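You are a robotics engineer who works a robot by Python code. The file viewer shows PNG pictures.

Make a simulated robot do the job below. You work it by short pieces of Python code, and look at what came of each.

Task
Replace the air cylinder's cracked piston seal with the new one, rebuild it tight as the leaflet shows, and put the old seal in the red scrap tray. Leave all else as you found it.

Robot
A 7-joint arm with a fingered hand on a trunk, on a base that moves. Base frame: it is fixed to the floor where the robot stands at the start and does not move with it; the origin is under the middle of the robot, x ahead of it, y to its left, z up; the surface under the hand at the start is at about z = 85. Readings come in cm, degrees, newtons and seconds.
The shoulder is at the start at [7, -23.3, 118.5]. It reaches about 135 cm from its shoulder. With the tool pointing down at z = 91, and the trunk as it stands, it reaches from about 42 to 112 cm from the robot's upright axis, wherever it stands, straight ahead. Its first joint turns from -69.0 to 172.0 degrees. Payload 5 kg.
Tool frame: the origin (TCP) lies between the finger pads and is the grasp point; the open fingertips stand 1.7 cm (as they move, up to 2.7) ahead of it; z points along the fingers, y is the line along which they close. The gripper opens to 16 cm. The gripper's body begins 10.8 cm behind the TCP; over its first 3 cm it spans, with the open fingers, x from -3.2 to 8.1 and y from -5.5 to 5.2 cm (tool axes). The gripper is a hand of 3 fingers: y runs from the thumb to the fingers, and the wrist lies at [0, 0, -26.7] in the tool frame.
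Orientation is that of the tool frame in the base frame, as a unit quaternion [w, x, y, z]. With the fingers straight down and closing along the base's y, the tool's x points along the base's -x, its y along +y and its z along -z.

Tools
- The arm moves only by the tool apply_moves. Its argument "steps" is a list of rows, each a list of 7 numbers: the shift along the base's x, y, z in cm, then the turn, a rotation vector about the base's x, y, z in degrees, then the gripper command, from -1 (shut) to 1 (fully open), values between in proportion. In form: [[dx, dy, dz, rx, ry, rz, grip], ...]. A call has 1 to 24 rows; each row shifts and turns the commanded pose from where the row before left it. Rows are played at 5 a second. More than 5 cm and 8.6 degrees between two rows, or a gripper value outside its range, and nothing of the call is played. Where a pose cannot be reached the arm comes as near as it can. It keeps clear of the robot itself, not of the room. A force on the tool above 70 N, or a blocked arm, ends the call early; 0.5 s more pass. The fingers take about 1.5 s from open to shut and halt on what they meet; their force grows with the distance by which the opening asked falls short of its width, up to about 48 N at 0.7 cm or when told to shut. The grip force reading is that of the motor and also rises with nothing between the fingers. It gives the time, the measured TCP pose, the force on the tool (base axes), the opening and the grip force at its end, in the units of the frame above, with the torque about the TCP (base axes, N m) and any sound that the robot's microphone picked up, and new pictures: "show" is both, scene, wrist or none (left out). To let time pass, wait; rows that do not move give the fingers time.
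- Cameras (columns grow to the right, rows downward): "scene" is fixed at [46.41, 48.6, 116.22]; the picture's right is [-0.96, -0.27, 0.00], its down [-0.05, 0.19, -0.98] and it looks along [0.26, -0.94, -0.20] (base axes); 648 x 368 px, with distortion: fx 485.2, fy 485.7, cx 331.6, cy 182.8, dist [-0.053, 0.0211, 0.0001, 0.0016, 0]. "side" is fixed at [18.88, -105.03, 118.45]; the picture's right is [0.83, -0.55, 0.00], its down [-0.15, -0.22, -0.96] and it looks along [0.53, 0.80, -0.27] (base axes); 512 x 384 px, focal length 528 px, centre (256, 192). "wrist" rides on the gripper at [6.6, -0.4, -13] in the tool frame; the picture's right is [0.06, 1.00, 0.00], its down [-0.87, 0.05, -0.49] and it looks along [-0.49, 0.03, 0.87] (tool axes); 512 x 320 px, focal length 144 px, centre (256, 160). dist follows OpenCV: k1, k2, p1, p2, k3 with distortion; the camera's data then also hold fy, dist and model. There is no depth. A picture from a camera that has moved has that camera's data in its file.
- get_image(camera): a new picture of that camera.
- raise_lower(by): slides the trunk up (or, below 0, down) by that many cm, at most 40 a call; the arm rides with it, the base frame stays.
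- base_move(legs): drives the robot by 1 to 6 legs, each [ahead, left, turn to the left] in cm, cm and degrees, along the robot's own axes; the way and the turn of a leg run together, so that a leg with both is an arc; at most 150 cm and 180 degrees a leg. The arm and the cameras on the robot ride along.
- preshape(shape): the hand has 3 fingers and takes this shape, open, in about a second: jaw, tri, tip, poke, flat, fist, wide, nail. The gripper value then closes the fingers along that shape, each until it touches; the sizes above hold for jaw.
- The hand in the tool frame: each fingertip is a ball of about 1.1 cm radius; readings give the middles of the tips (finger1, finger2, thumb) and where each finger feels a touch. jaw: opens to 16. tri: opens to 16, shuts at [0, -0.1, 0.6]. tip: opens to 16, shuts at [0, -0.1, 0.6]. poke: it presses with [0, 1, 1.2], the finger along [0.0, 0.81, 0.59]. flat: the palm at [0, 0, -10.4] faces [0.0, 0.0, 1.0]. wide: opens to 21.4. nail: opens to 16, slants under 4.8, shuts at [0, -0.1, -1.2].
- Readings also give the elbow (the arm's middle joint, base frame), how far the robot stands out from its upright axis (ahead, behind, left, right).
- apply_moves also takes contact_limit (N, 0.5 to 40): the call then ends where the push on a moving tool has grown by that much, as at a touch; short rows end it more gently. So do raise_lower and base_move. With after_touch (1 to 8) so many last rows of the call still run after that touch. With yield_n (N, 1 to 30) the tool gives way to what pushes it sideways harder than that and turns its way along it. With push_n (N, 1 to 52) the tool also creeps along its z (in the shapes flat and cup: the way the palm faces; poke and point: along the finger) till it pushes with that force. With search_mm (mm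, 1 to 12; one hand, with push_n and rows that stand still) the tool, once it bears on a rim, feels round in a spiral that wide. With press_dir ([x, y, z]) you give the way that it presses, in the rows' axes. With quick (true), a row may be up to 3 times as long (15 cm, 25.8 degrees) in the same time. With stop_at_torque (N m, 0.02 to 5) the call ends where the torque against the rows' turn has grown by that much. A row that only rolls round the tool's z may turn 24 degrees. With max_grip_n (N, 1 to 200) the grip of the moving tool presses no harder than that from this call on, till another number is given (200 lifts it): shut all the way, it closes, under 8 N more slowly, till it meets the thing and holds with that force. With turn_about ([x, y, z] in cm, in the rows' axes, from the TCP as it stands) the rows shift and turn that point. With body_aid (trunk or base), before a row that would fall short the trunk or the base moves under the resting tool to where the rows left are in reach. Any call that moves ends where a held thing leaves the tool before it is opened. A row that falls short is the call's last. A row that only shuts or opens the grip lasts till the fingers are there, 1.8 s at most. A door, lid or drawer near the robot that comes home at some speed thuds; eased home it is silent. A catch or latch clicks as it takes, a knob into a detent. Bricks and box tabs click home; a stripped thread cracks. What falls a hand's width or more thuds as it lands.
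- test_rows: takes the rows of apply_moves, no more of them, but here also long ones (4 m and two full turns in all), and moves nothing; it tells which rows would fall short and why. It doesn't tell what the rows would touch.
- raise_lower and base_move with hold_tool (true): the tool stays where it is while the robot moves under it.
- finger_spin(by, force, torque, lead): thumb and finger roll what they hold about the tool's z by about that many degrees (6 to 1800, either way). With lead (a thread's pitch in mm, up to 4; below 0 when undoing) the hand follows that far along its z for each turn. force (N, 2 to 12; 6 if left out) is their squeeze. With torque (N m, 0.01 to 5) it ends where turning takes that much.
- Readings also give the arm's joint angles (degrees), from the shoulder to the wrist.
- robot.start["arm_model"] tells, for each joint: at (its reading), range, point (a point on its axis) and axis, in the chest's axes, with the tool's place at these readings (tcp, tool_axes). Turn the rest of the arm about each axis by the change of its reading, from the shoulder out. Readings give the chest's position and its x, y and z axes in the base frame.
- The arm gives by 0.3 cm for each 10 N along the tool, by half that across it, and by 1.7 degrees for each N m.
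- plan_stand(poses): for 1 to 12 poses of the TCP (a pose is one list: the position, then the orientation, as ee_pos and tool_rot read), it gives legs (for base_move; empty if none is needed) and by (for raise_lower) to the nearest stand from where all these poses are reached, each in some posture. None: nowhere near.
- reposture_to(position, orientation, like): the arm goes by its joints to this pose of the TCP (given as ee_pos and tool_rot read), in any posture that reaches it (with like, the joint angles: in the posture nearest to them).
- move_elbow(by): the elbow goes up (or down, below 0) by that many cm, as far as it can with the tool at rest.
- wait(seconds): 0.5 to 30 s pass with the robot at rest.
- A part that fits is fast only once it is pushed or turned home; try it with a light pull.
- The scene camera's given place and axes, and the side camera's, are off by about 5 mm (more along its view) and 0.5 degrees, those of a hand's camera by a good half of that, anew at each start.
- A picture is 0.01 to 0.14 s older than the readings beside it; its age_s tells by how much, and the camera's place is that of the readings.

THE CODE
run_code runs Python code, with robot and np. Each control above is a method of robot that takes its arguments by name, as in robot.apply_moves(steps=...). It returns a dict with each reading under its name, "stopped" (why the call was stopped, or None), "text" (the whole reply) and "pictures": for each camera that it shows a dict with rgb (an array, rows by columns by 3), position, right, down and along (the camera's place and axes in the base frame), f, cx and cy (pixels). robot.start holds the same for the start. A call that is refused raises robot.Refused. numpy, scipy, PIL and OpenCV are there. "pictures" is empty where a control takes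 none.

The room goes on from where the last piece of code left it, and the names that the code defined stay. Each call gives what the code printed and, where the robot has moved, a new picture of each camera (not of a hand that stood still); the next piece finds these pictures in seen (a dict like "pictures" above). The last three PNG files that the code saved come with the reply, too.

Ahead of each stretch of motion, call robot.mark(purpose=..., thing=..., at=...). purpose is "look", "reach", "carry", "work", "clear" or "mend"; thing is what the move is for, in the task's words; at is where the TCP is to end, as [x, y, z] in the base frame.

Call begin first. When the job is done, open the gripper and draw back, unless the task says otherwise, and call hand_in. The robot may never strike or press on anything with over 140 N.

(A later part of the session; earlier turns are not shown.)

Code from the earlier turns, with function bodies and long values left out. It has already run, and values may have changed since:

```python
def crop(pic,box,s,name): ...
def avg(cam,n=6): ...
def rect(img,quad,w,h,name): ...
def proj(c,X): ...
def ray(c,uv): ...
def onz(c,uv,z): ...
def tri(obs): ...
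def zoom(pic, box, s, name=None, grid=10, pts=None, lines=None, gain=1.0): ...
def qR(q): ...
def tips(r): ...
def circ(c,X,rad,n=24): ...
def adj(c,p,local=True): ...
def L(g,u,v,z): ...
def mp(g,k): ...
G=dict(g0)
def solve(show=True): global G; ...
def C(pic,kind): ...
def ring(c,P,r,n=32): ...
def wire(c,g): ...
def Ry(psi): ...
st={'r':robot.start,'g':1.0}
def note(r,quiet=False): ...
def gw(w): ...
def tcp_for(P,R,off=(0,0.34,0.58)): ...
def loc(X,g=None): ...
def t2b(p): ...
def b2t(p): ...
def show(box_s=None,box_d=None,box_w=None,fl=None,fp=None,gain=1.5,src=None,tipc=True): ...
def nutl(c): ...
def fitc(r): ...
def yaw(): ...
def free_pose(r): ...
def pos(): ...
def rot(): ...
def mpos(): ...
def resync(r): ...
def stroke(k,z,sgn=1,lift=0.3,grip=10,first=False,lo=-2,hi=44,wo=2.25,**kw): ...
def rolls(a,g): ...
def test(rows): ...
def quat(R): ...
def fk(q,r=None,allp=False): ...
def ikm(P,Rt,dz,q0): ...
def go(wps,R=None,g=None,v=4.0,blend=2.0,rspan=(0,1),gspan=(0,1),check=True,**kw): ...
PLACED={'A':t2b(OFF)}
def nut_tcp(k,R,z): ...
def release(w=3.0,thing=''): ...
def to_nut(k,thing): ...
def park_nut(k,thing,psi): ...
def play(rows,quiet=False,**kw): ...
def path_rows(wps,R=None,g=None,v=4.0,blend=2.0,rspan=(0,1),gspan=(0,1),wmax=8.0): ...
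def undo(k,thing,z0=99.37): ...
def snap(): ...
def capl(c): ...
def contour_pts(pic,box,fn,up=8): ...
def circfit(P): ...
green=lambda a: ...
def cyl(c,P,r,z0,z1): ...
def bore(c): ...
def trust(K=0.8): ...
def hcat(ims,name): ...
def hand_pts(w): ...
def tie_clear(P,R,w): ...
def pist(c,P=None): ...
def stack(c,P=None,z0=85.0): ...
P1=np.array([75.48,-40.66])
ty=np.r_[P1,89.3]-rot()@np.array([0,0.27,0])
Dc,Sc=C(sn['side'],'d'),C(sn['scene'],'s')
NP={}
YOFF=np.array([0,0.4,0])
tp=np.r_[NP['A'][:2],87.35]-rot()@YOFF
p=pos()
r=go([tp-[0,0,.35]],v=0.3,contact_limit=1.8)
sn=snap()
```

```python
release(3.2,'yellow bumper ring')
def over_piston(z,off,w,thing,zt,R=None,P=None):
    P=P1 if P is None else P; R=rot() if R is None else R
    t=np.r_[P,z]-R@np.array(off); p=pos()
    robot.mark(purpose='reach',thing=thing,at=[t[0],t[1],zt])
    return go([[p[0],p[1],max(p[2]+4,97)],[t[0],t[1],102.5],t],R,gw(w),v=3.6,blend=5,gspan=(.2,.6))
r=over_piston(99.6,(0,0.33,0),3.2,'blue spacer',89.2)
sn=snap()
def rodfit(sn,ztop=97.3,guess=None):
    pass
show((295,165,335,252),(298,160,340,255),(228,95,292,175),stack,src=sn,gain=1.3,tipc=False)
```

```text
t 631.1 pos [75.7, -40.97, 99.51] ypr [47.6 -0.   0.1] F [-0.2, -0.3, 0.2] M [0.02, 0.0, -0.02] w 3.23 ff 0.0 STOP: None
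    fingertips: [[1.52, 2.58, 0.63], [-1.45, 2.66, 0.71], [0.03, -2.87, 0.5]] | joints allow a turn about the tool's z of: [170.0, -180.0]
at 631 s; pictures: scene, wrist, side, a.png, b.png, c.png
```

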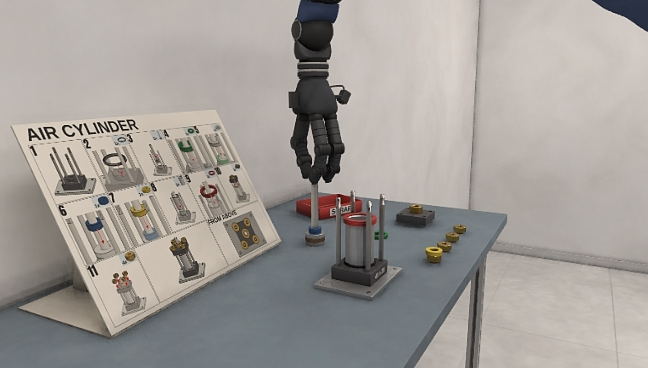

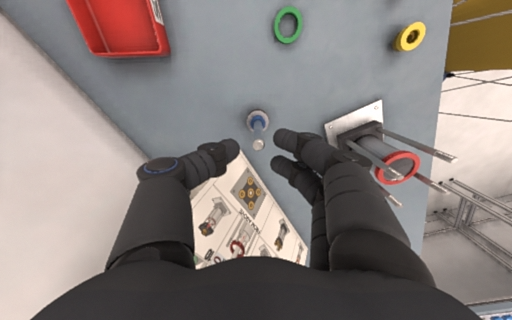

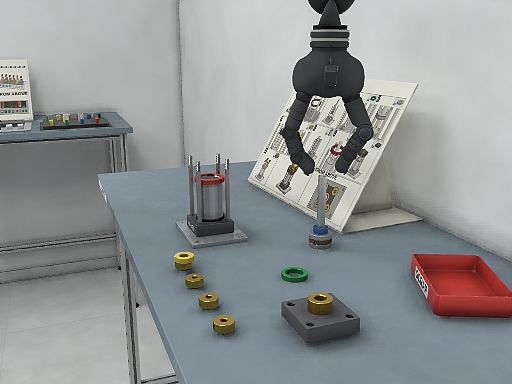

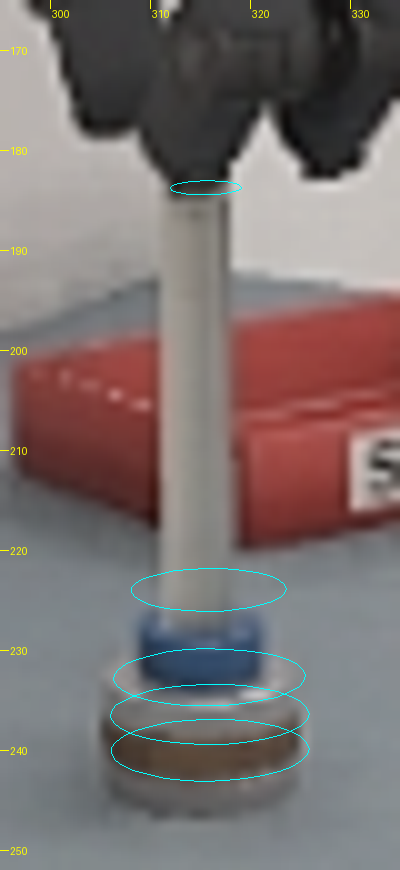

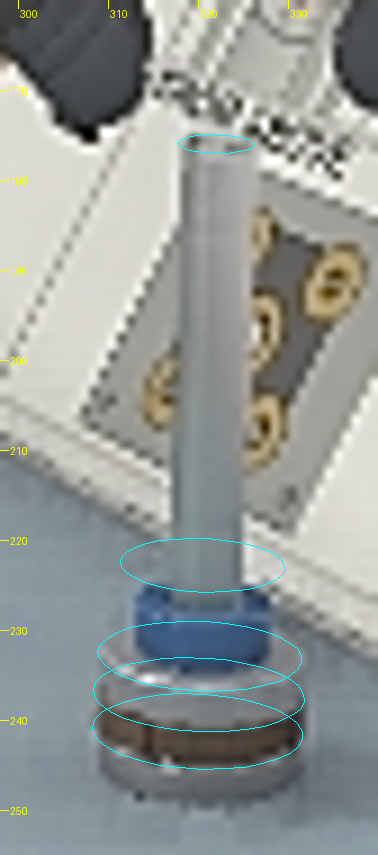

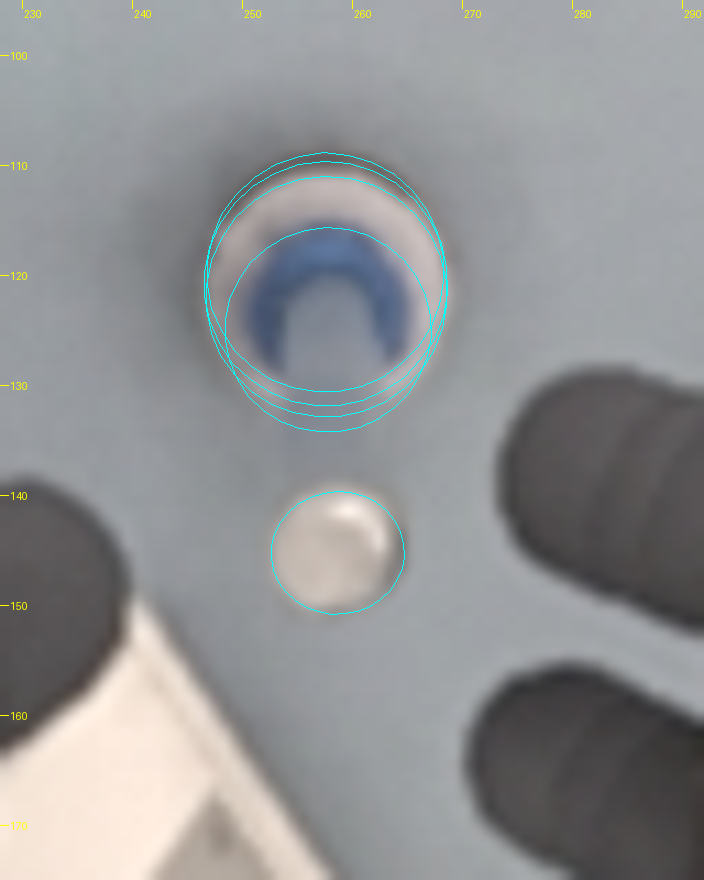

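```python
trust(0.6)
tb=np.r_[P1,89.25]-rot()@np.array([0,0.36,0])
r=go([tb+[0,0,1.0]],v=2.2); trust(0.5)
r=go([tb],v=0.5,contact_limit=2); trust(0.7); print(pos(),tb)
r=play([[0,0,0,0,0,0,-1]],max_grip_n=4.5)
if r.get('touch') and all(r['touch']): fitc(r)
sn=snap()
show((285,205,350,255),(295,210,345,252),(225,120,295,180),None,src=sn,gain=1.5,tipc=False)
```

```text
t 633.0 pos [75.69, -40.86, 90.15] ypr [47.6 -0.   0.1] F [0.4, -0.4, -1.0] M [-0.02, 0.01, 0.04] w 3.23 ff 0.1 STOP: None
    fingertips: [[1.52, 2.58, 0.63], [-1.45, 2.66, 0.71], [0.03, -2.87, 0.5]] | joints allow a turn about the tool's z of: [170.0, -180.0]
t 634.0 pos [75.69, -41.0, 89.34] ypr [47.6 -0.   0.1] F [-0.3, -0.4, -0.6] M [-0.05, -0.02, 0.0] w 3.23 ff 0.0 STOP: None
    fingertips: [[1.52, 2.58, 0.63], [-1.45, 2.66, 0.71], [0.03, -2.87, 0.5]] | joints allow a turn about the tool's z of: [170.0, -180.0]
[ 75.7  -40.98  89.32] [ 75.75 -40.9   89.25]
t 635.3 pos [75.67, -40.99, 89.31] ypr [47.6 -0.   0.1] F [-0.8, 0.9, 0.5] M [0.01, 0.04, 0.0] w 1.51 ff 3.2 STOP: None
    mean force: [-0.04, 0.41, 0.31] | fingertips: [[1.5, 1.62, 0.58], [-1.52, 1.8, 0.55], [-0.03, -1.9, 0.38]] | touch: [[0.84, 0.98, 1.04], [-0.96, 1.08, 1.0], [-0.13, -1.08, 1.05]] | joints allow a turn about the tool's z of: [170.0, -180.0]
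touch circle: tool [-0.11  0.17] r 1.25 base [ 75.63 -40.79  88.29]
at 635 s; pictures: scene, wrist, side, a.png, b.png, c.png
```

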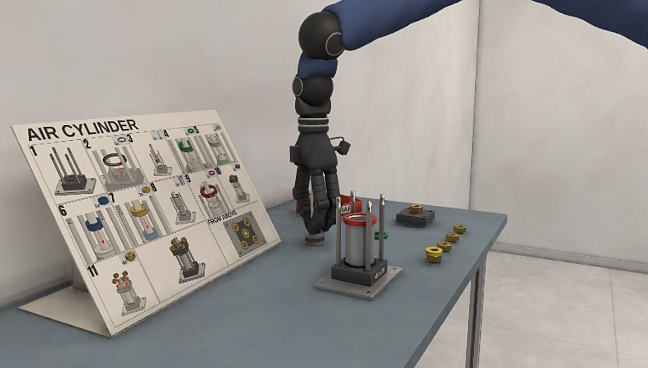

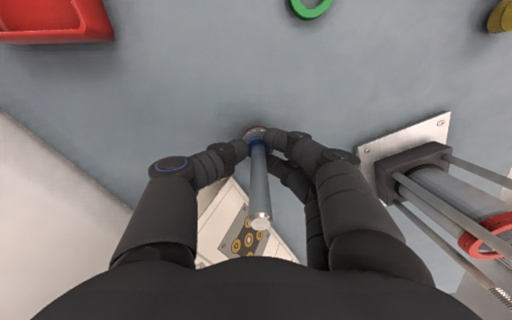

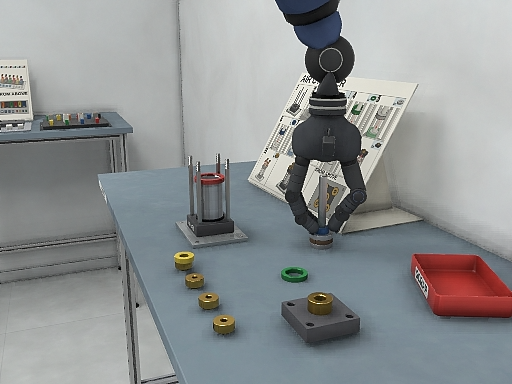

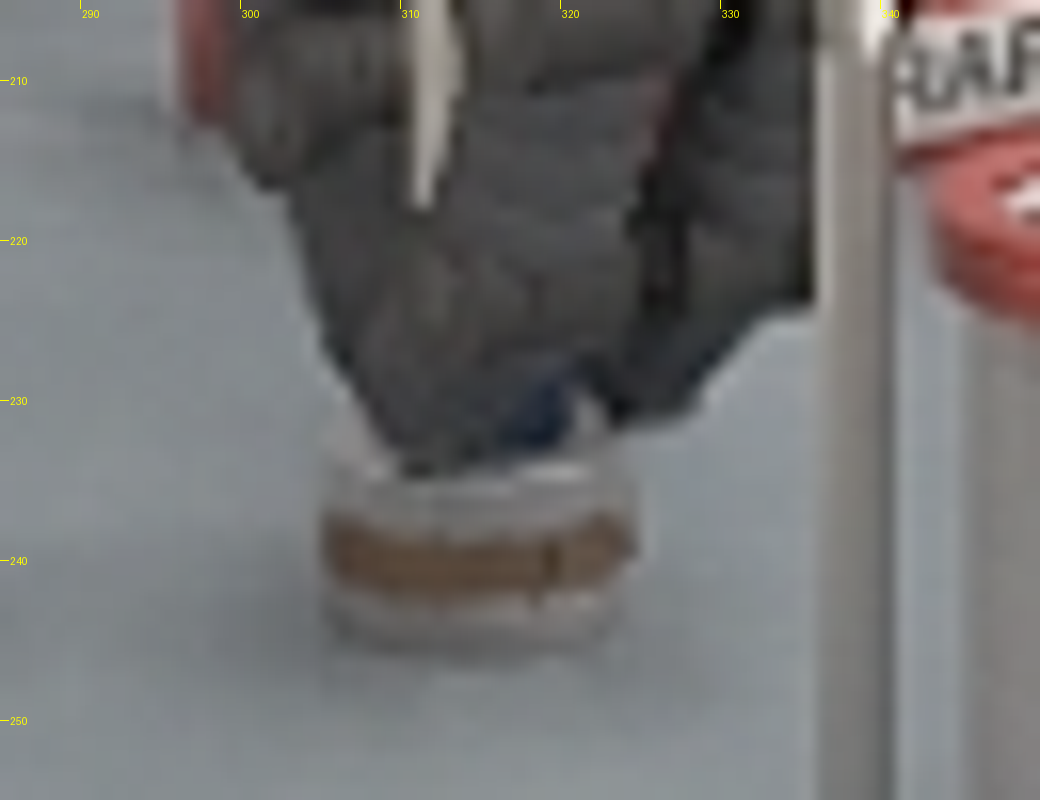

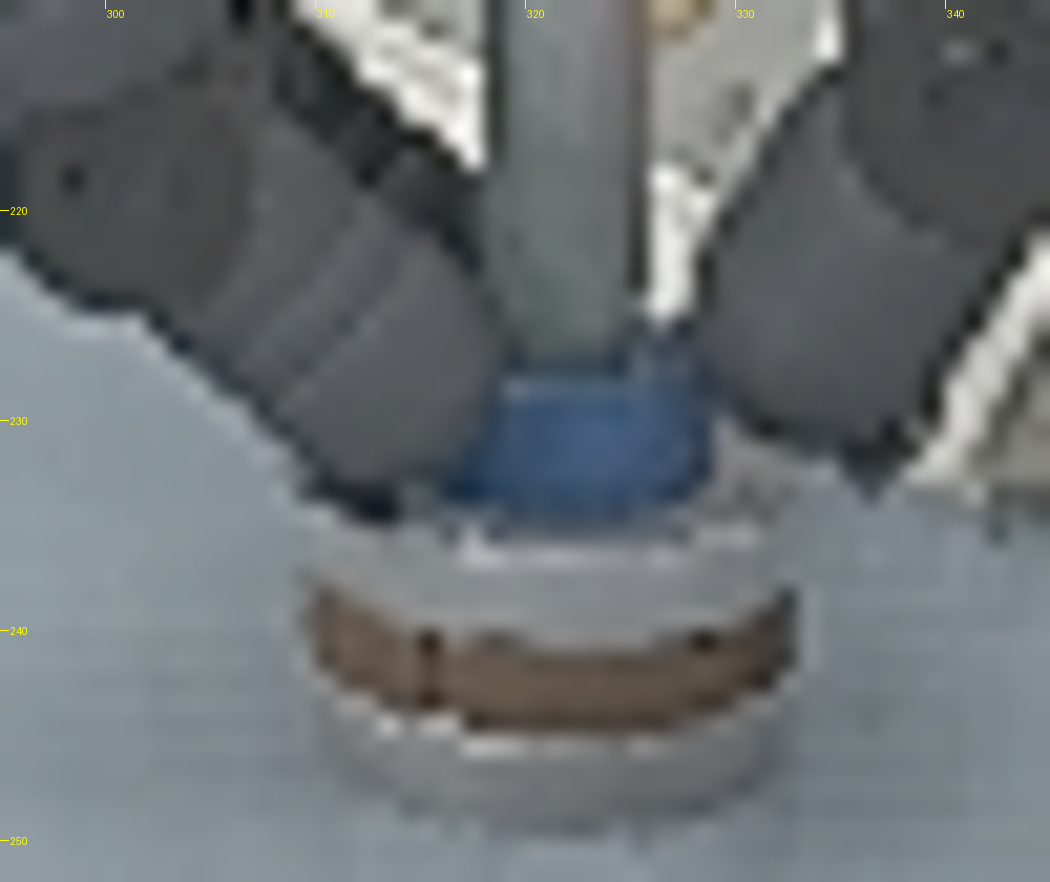

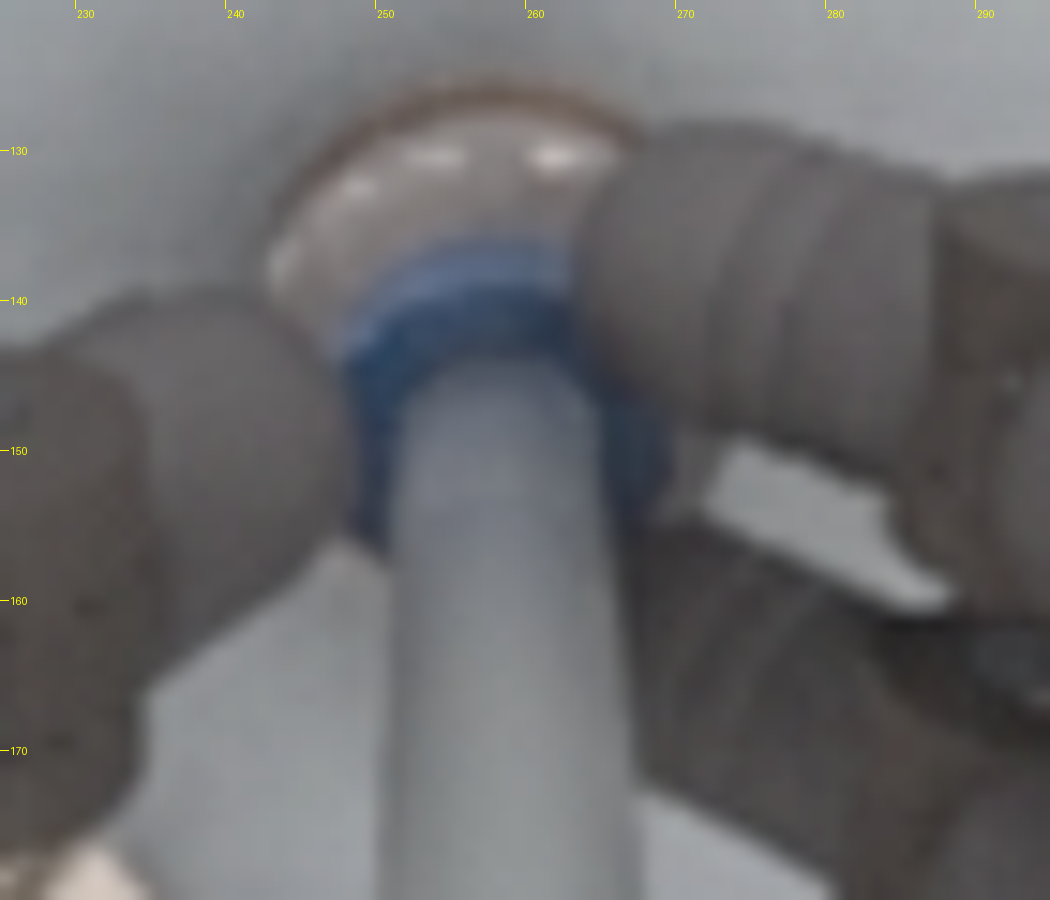

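```python
r=play([[0,0,0,0,0,0,gw(2.3)]],quiet=True)
d=rot()@np.array([-0.06,-0.1,0])
r=play([list(d+[0,0,-0.1])+[0,0,0,st['g']],[0,0,-0.1,0,0,0,st['g']]],contact_limit=2)
r=play([[0,0,0,0,0,0,-1]],max_grip_n=4.5); fitc(r)
trust(0.7); BGRIP=dict(p=pos(),R=rot())
robot.mark(purpose='carry',thing='blue spacer',at=[NP['C'][0],NP['C'][1],88.4])
r=go([pos()+[0,0,1.2]],v=0.35,contact_limit=3)
sn=snap()
show((285,205,350,255),(295,205,345,252),(225,120,295,180),None,src=sn,gain=1.5,tipc=False)
```

```text
t 637.2 pos [75.81, -40.84, 89.25] ypr [47.6 -0.   0.1] F [0.4, -1.0, 0.5] M [0.0, -0.02, -0.02] w 2.22 ff 0.0 STOP: None
    fingertips: [[1.61, 2.17, 0.6], [-1.49, 2.15, 0.67], [0.02, -2.34, 0.48]] | joints allow a turn about the tool's z of: [170.0, -180.0]
t 638.3 pos [75.81, -40.83, 89.28] ypr [47.6 -0.   0.1] F [0.9, -0.1, 1.0] M [-0.01, -0.06, -0.01] w 1.61 ff 3.3 STOP: None
    mean force: [0.01, 0.09, 0.11] | fingertips: [[1.5, 1.86, 0.56], [-1.53, 1.84, 0.56], [0.03, -1.89, 0.45]] | touch: [[1.01, 1.21, 0.82], [-0.88, 1.09, 0.82], [0.01, -0.94, 0.83]] | joints allow a turn about the tool's z of: [170.0, -180.0]
touch circle: tool [0.12 0.32] r 1.26 base [ 75.49 -40.8   88.37]
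t 639.7 pos [75.93, -40.85, 90.04] ypr [47.6 -0.   0.1] F [-0.3, -1.1, 0.8] M [-0.04, -0.02, 0.01] w 1.12 ff 3.0 STOP: stopped in row 5: the held thing left the tool; the commanded pose is now the measured one
    fingertips: [[1.47, 1.51, 0.57], [-1.51, 1.49, 0.67], [-0.06, -1.67, 0.41]] | joints allow a turn about the tool's z of: [170.0, -180.0] | stopped in row 5: the held thing left the tool; the commanded pose is now the measured one
at 642 s; pictures: scene, wrist, side, a.png, b.png, c.png
```

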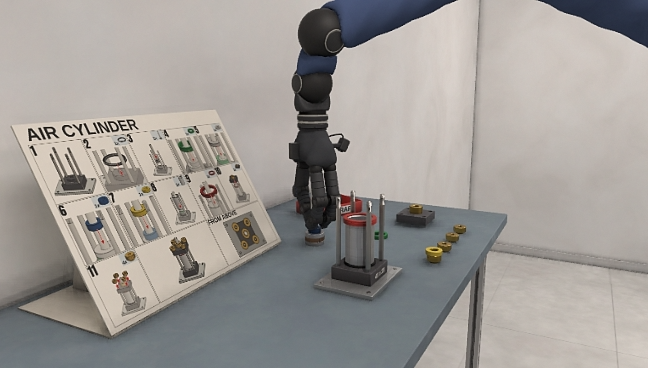

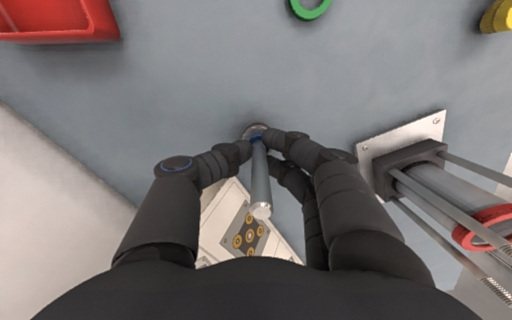

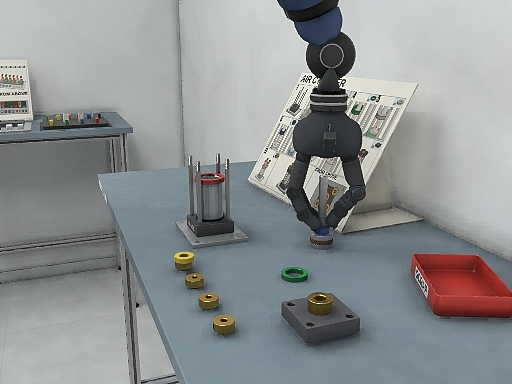

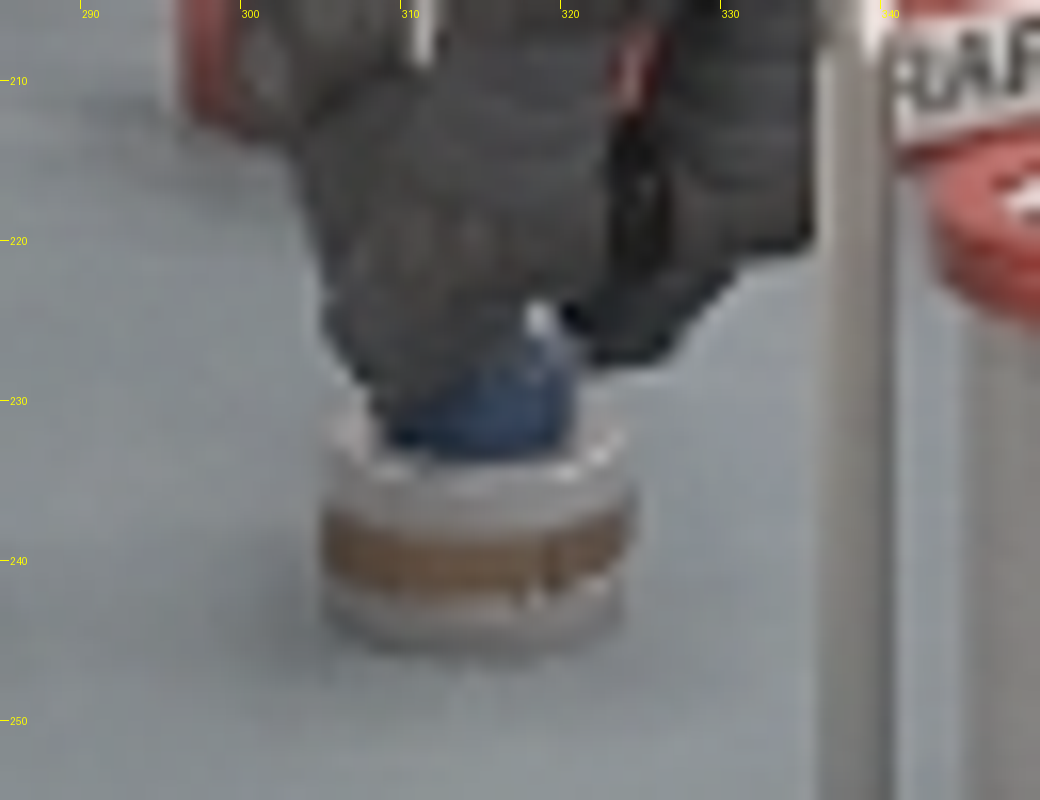

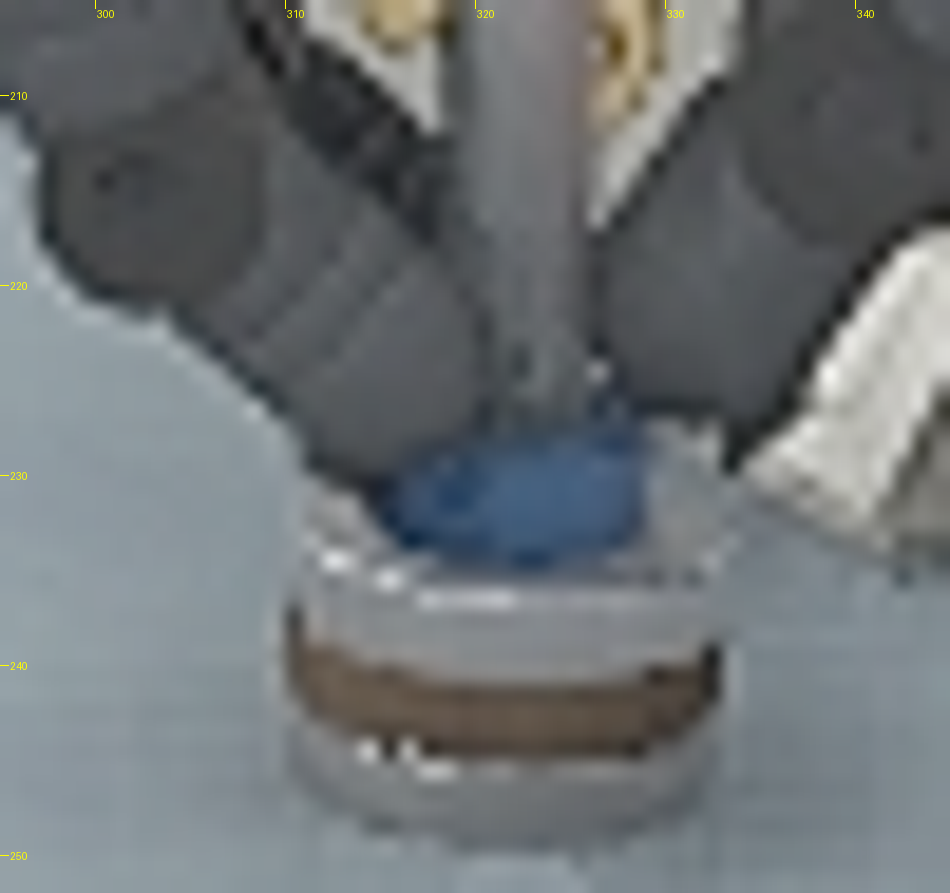

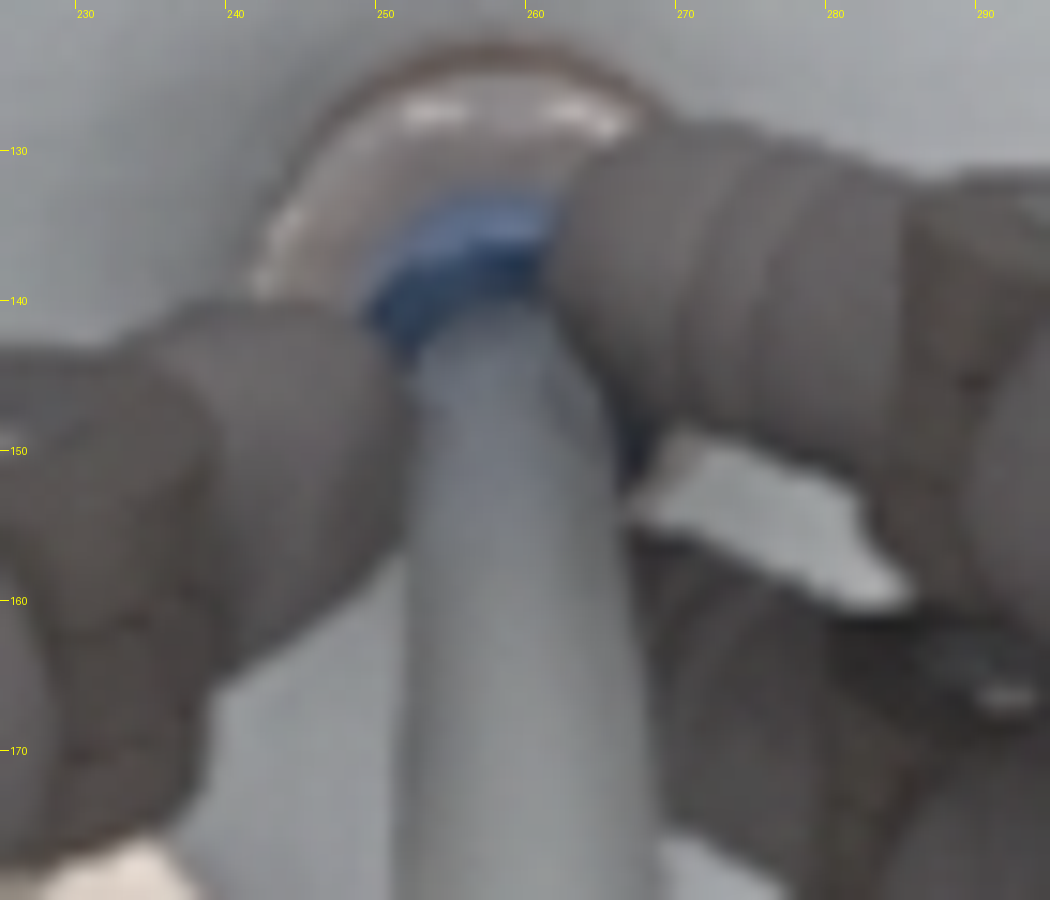

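```python
robot.mark(purpose='mend',thing='blue spacer',at=list(BGRIP['p']))
r=play([[0,0,0,0,0,0,gw(2.3)]],quiet=True)
d=BGRIP['p']-pos(); d[:2]*=0.5; d[2]=89.2-pos()[2]
r=go([pos()+d],v=0.4,contact_limit=2)
def grip(n,g=-1,rows=3):
    r=play([[0,0,0,0,0,0,g]]*rows,max_grip_n=n)
    if r['finger_force']<0.8*n: r=play([[0,0,0,0,0,0,g]]*3,max_grip_n=n)
    if r.get('touch') and all(r['touch']): fitc(r)
    return r
r=grip(8)
```

```text
t 644.6 pos [75.98, -40.98, 89.21] ypr [47.6 -0.   0.1] F [0.3, 0.6, -0.4] M [0.0, 0.03, 0.0] w 2.28 ff 0.1 STOP: None
    fingertips: [[1.51, 2.23, 0.59], [-1.46, 2.22, 0.67], [0.01, -2.3, 0.54]] | joints allow a turn about the tool's z of: [170.0, -180.0]
t 646.2 pos [75.99, -40.96, 89.25] ypr [47.6 -0.2  0.2] F [-0.2, 0.3, 0.1] M [0.07, 0.02, -0.01] w 1.63 ff 5.8 STOP: None
    mean force: [0.17, 0.58, 0.39] | fingertips: [[1.49, 1.74, 0.61], [-1.53, 1.82, 0.72], [0.03, -2.02, 0.55]] | touch: [[1.01, 1.01, 0.8], [-0.87, 1.82, 1.86], [-0.01, -1.1, 0.77]] | joints allow a turn about the tool's z of: [170.0, -180.0]
t 646.9 pos [75.99, -40.97, 89.24] ypr [47.6 -0.2  0.2] F [1.0, -0.6, -0.1] M [0.04, 0.04, -0.02] w 1.66 ff 5.1 STOP: None
    mean force: [0.61, 0.15, 0.66] | fingertips: [[1.49, 1.74, 0.61], [-1.5, 2.01, 0.7], [-0.03, -1.97, 0.41]] | touch: [[1.01, 1.02, 0.83], [-0.85, 1.72, 1.89], [-0.06, -1.0, 0.76]] | joints allow a turn about the tool's z of: [170.0, -180.0]
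touch circle: tool [-0.28  0.41] r 1.43 base [ 75.84 -40.45  88.07]
at 647 s; pictures: scene, wrist, side
```

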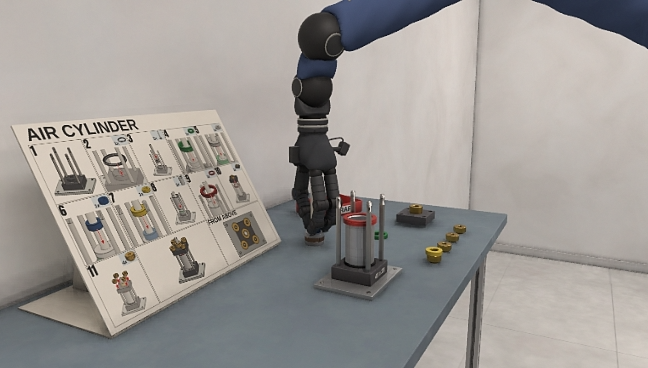

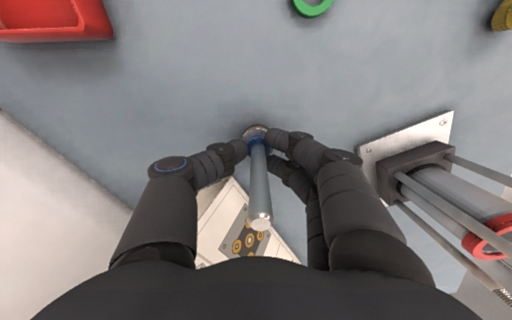

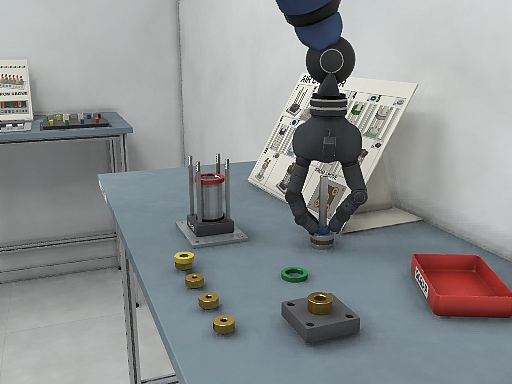

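```python
r=play([[0,0,0.05,0,0,0,-1]]*2+[[0,0,0,0,0,0,-1]]*3,max_grip_n=8)
if r.get('touch') and all(r['touch']) and max(t[2] for t in r['touch'])<1.2:
    robot.mark(purpose='carry',thing='blue spacer',at=[NP['C'][0],NP['C'][1],88.4])
    r=play([[0,0,0.1,0,0,0,-1]]*2+[[0,0,0.2,0,0,0,-1]]*3)
sn=snap()
show((285,205,350,255),(295,205,345,252),(225,120,295,180),None,src=sn,gain=1.5,tipc=False)
```

```text
t 648.0 pos [75.99, -40.97, 89.24] ypr [47.6 -0.2  0.2] F [0.8, 0.5, 0.3] M [0.06, 0.0, -0.05] w 1.66 ff 5.3 STOP: None
    mean force: [0.58, 0.39, 0.74] | fingertips: [[1.49, 1.74, 0.61], [-1.5, 2.01, 0.7], [-0.03, -1.97, 0.41]] | touch: [[0.93, 0.96, 0.78], [-0.88, 1.77, 1.91], [-0.01, -0.99, 0.8]] | joints allow a turn about the tool's z of: [170.0, -180.0]
at 648 s; pictures: scene, wrist, side, a.png, b.png, c.png
```

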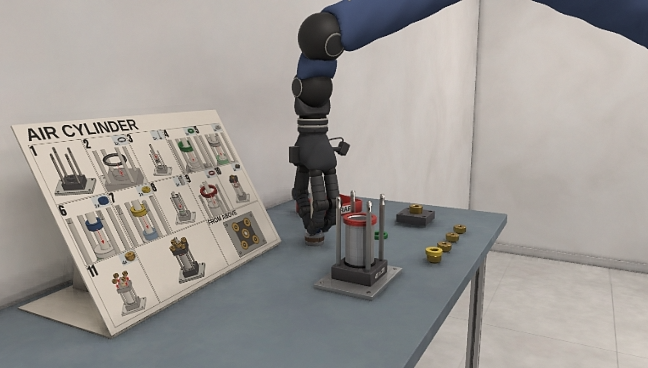

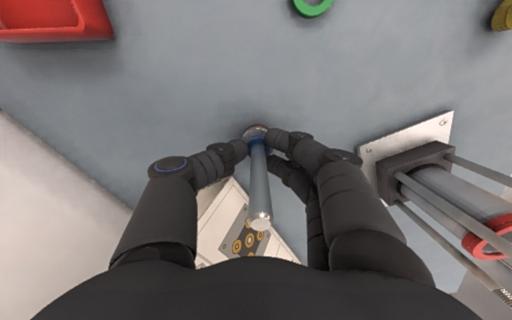

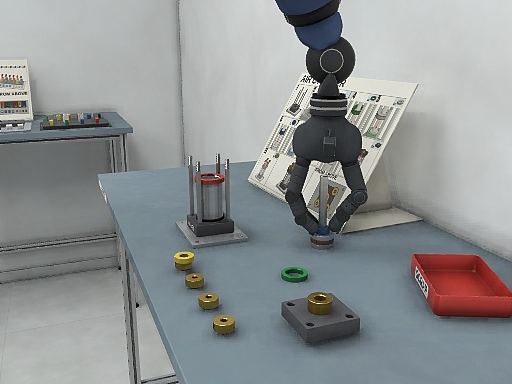

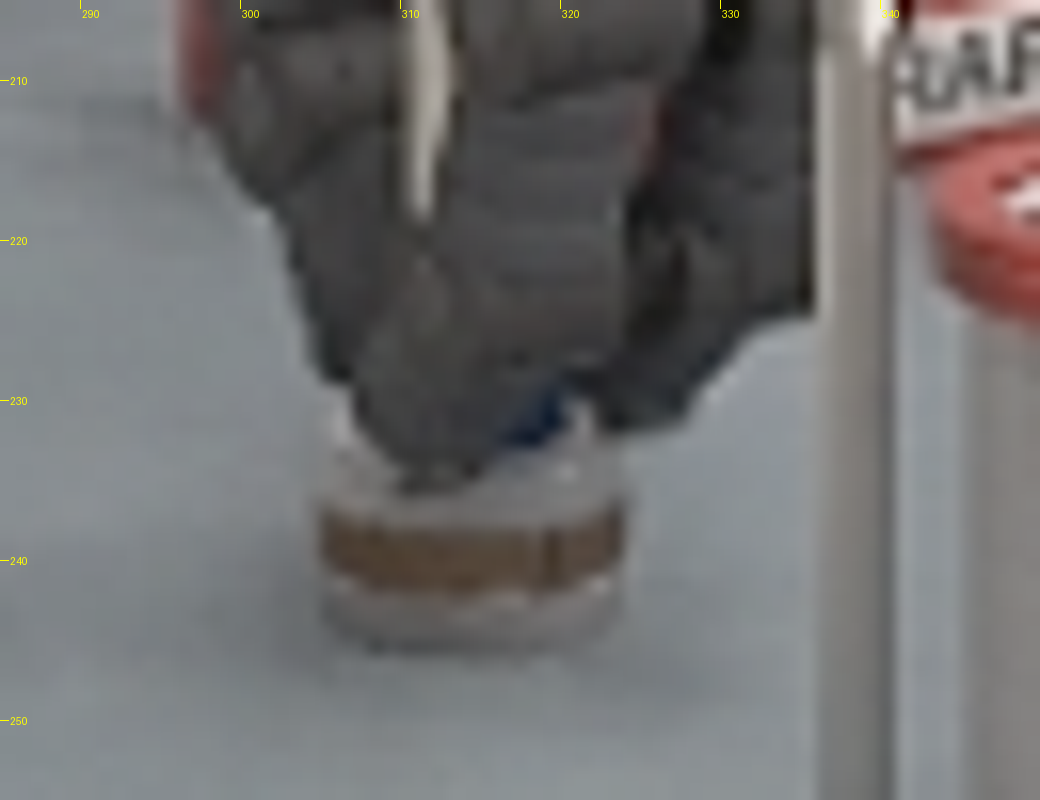

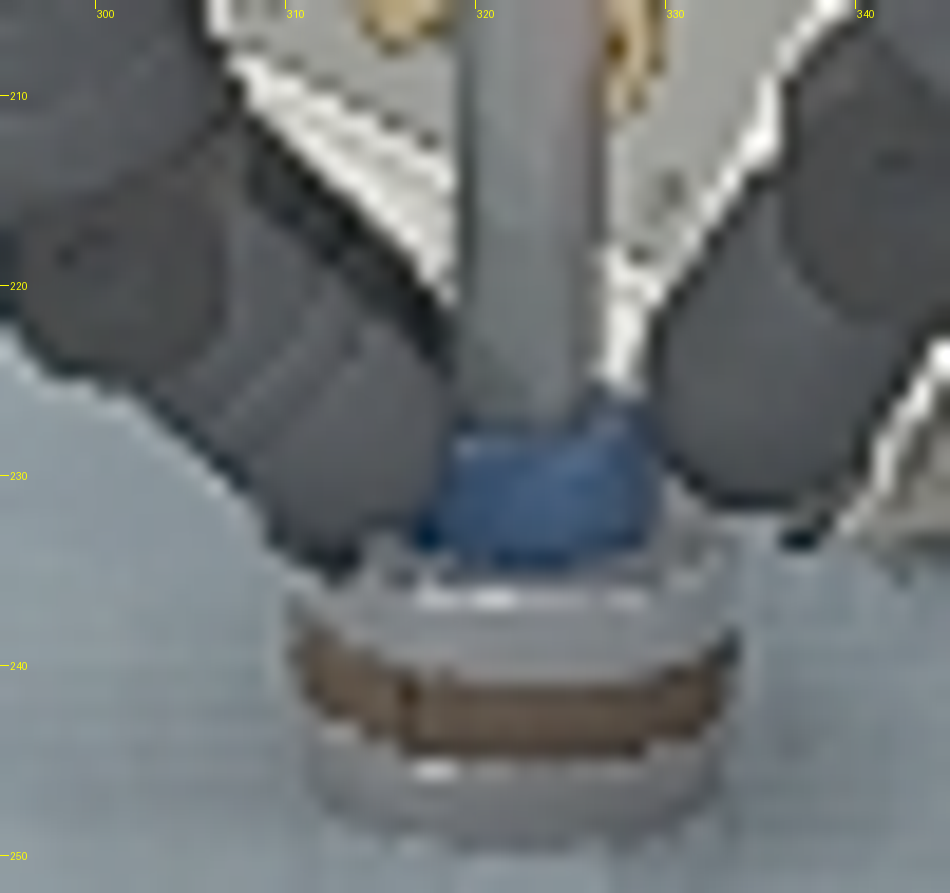

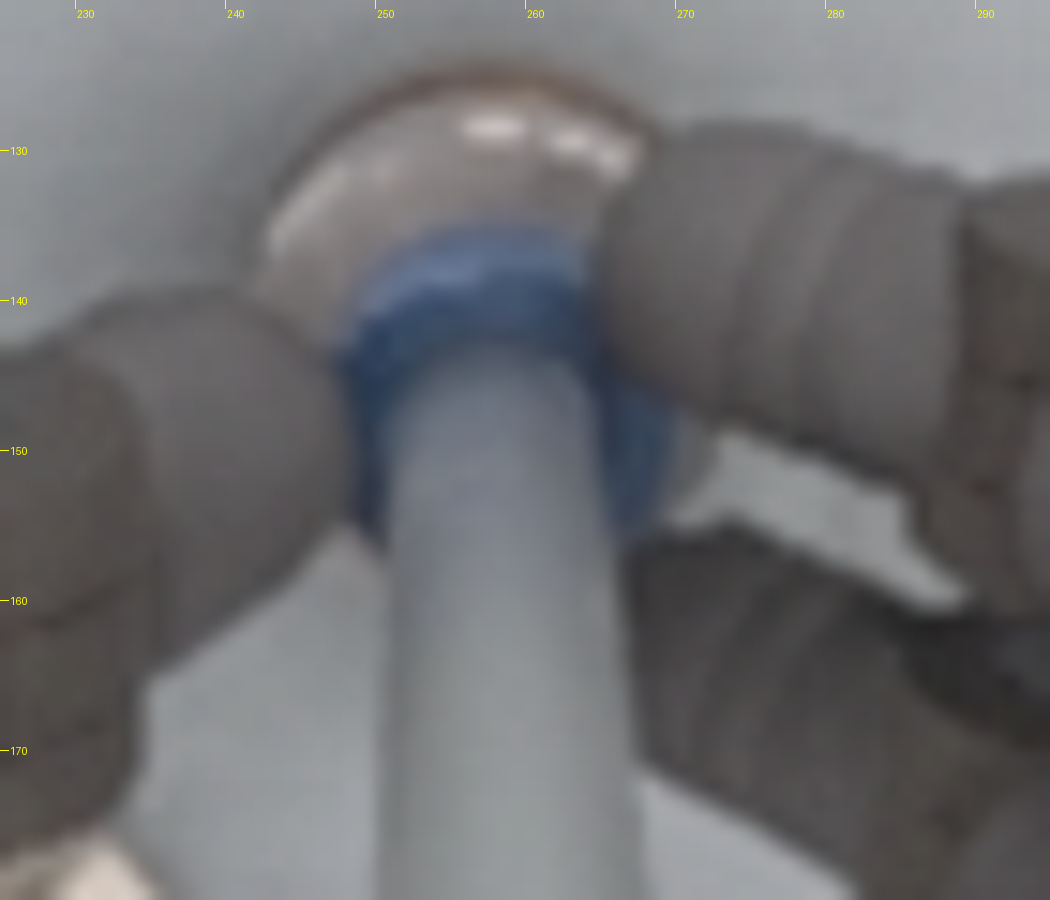

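```python
robot.mark(purpose='carry',thing='blue spacer',at=[NP['C'][0],NP['C'][1],88.4])
r=play([[0,0,0.12,0,0,0,-1]]*4+[[0,0,0,0,0,0,-1]]*2,max_grip_n=8)
sn=snap()
show((285,205,350,255),(295,205,345,252),(225,120,295,180),None,src=sn,gain=1.5,tipc=False)
```

```text
t 649.7 pos [75.92, -41.03, 89.83] ypr [47.6 -0.1  0.2] F [-0.7, 0.8, 1.6] M [0.03, 0.05, 0.0] w 1.13 ff 5.6 STOP: stopped in row 6: the held thing left the tool; the commanded pose is now the measured one
    mean force: [-0.75, 0.17, 0.9] | fingertips: [[1.54, 1.44, 0.47], [-1.56, 1.42, 0.6], [0.03, -1.49, 0.34]] | touch: [[0.91, 1.21, 1.7], [-0.85, 1.18, 1.67], [0.06, -0.51, 0.55]] | joints allow a turn about the tool's z of: [170.0, -180.0] | stopped in row 6: the held thing left the tool; the commanded pose is now the measured one
at 650 s; pictures: scene, wrist, side, a.png, b.png, c.png
```

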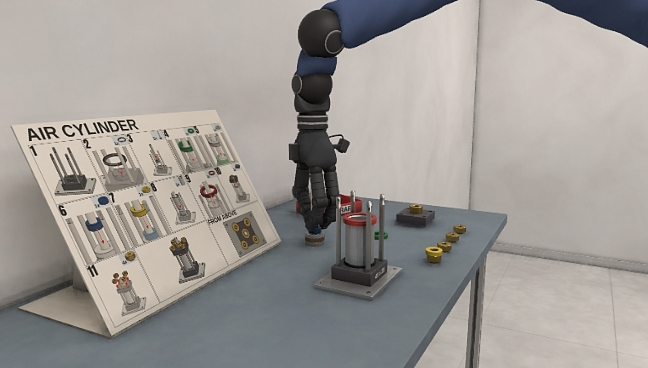

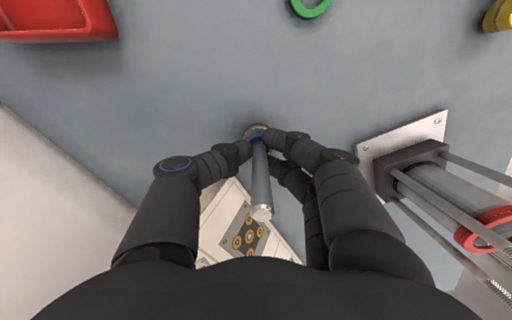

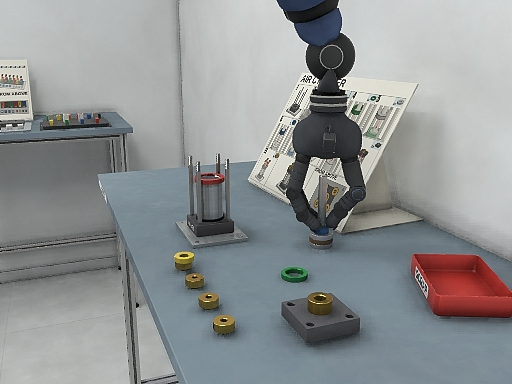

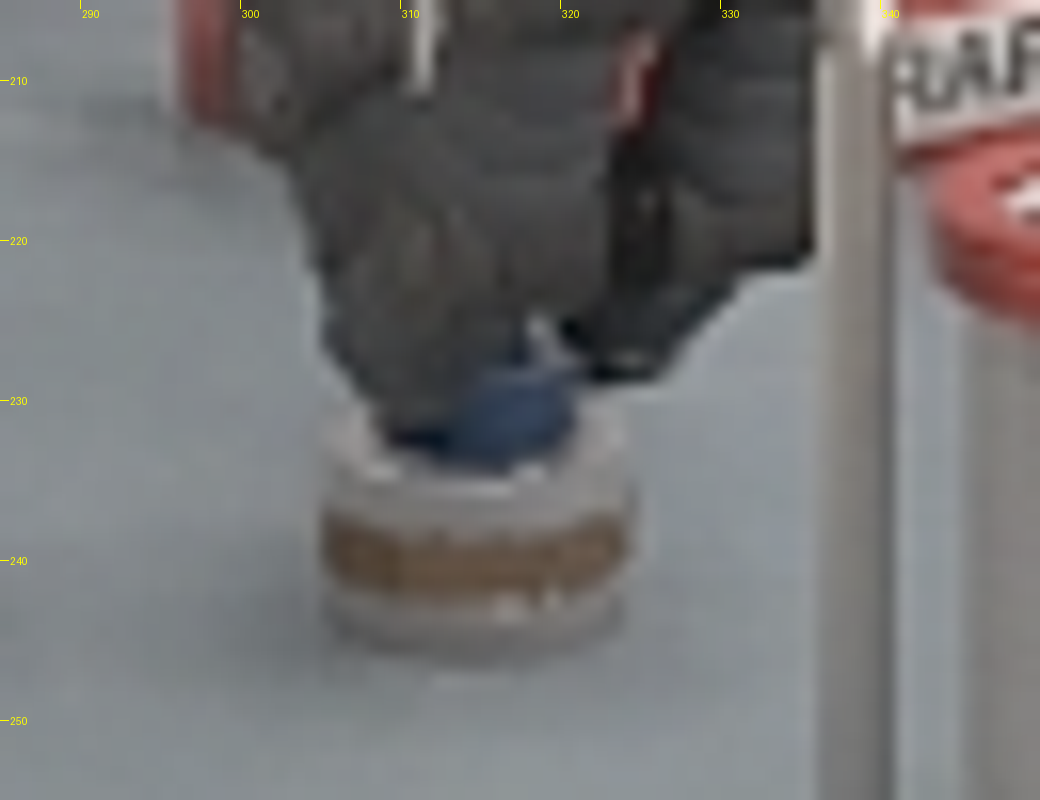

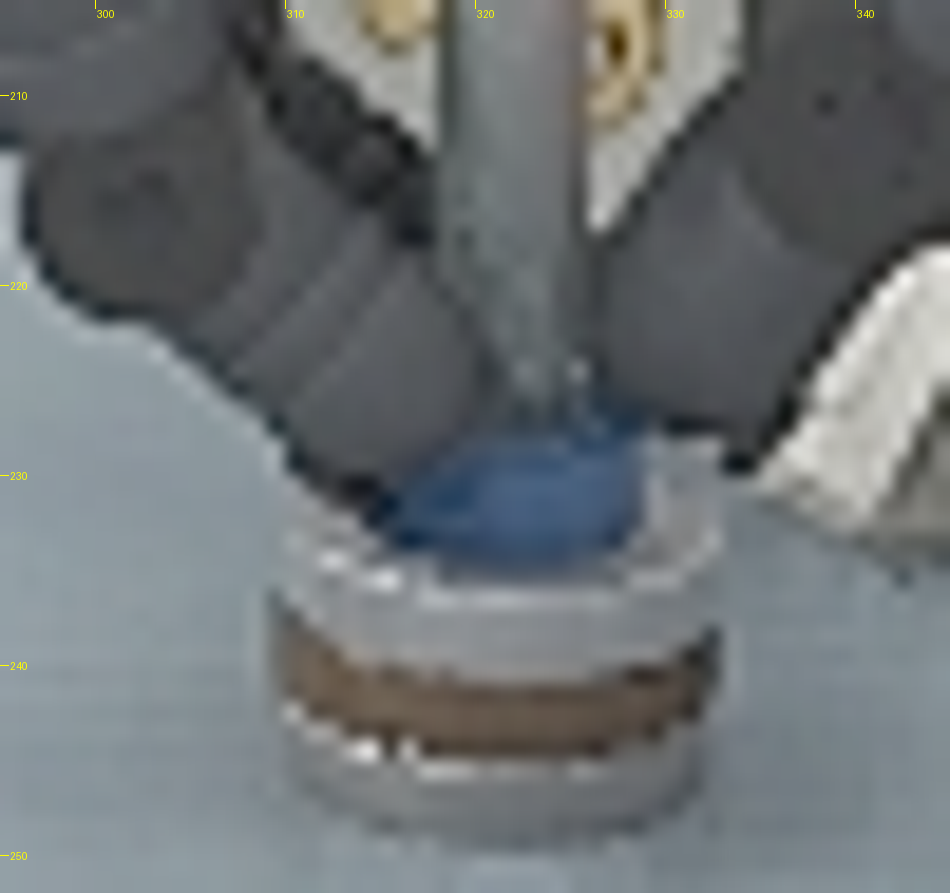

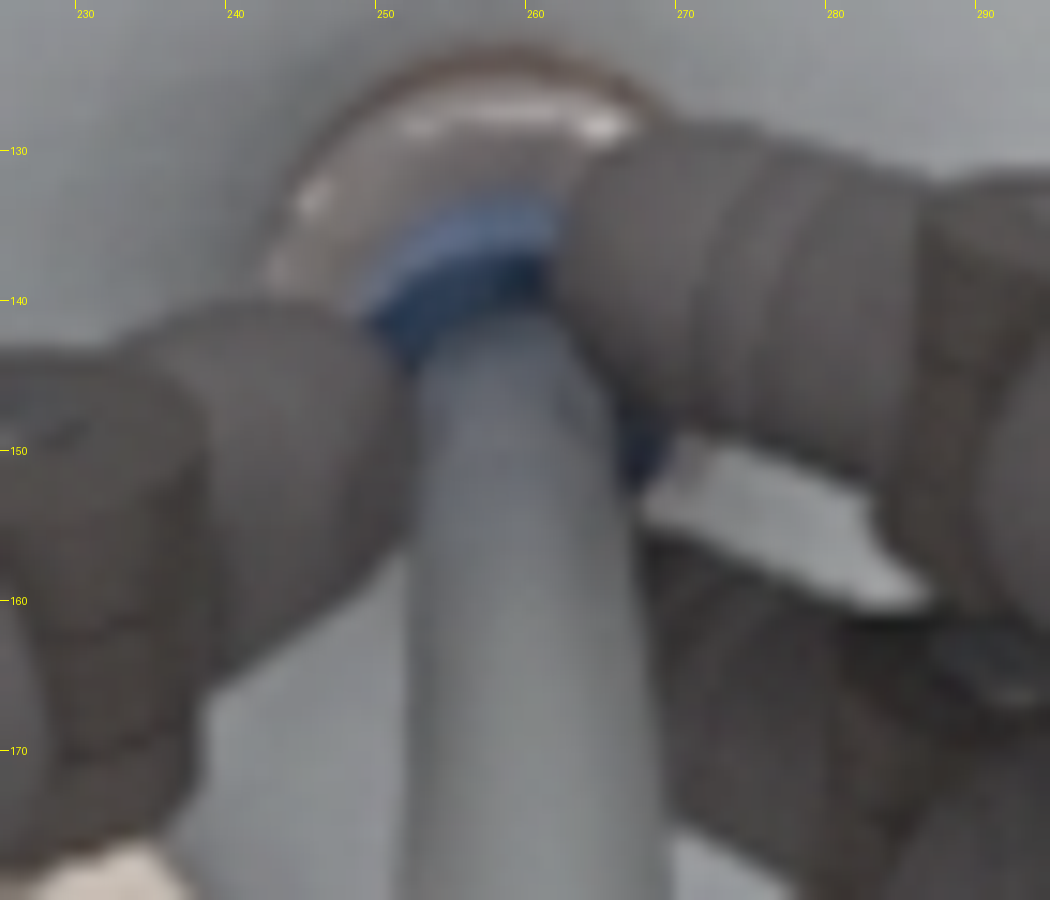

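```python
robot.mark(purpose='mend',thing='blue spacer',at=list(pos()-[0,0,1.5]))
r=play([[0,0,0,0,0,0,gw(2.6)]],quiet=True)
r=note(robot.preshape(shape='nail')); st['g']=1.0
r=play([[0,0,0,0,0,0,gw(5.0)]])
r=play([[0,0,0,0,0,0,gw(3.2)]])
sn=snap(); P1=np.array([75.7,-40.8])
show((280,175,350,255),(280,170,365,255),(205,110,310,230),stack,src=sn,gain=1.7)
```

```text
t 651.4 pos [75.93, -41.04, 89.8] ypr [47.6 -0.   0.1] F [0.7, -0.4, 0.7] M [-0.02, 0.01, -0.01] w 15.9 ff 0.0 STOP: None
    fingertips: [[1.44, 8.84, 0.68], [-1.49, 8.9, 0.68], [0.07, -9.19, 0.53]]
t 654.1 pos [75.93, -41.05, 89.8] ypr [47.6 -0.   0.1] F [-0.5, 0.4, 0.1] M [0.0, 0.04, 0.01] w 5.0 ff 0.0 STOP: None
    mean force: [0.15, 0.03, -0.04] | fingertips: [[1.45, 3.5, -1.05], [-1.59, 3.49, -1.02], [0.04, -3.77, -1.08]] | joints allow a turn about the tool's z of: [170.0, -180.0]
t 655.6 pos [75.93, -41.05, 89.8] ypr [47.6 -0.   0.1] F [0.5, 0.0, -0.3] M [-0.03, 0.02, 0.02] w 3.19 ff 0.1 STOP: None
    mean force: [0.06, -0.18, -0.11] | fingertips: [[1.54, 2.69, -1.17], [-1.57, 2.56, -1.18], [-0.02, -2.84, -1.32]] | joints allow a turn about the tool's z of: [170.0, -180.0]
at 656 s; pictures: scene, wrist, side, a.png, b.png, c.png
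```

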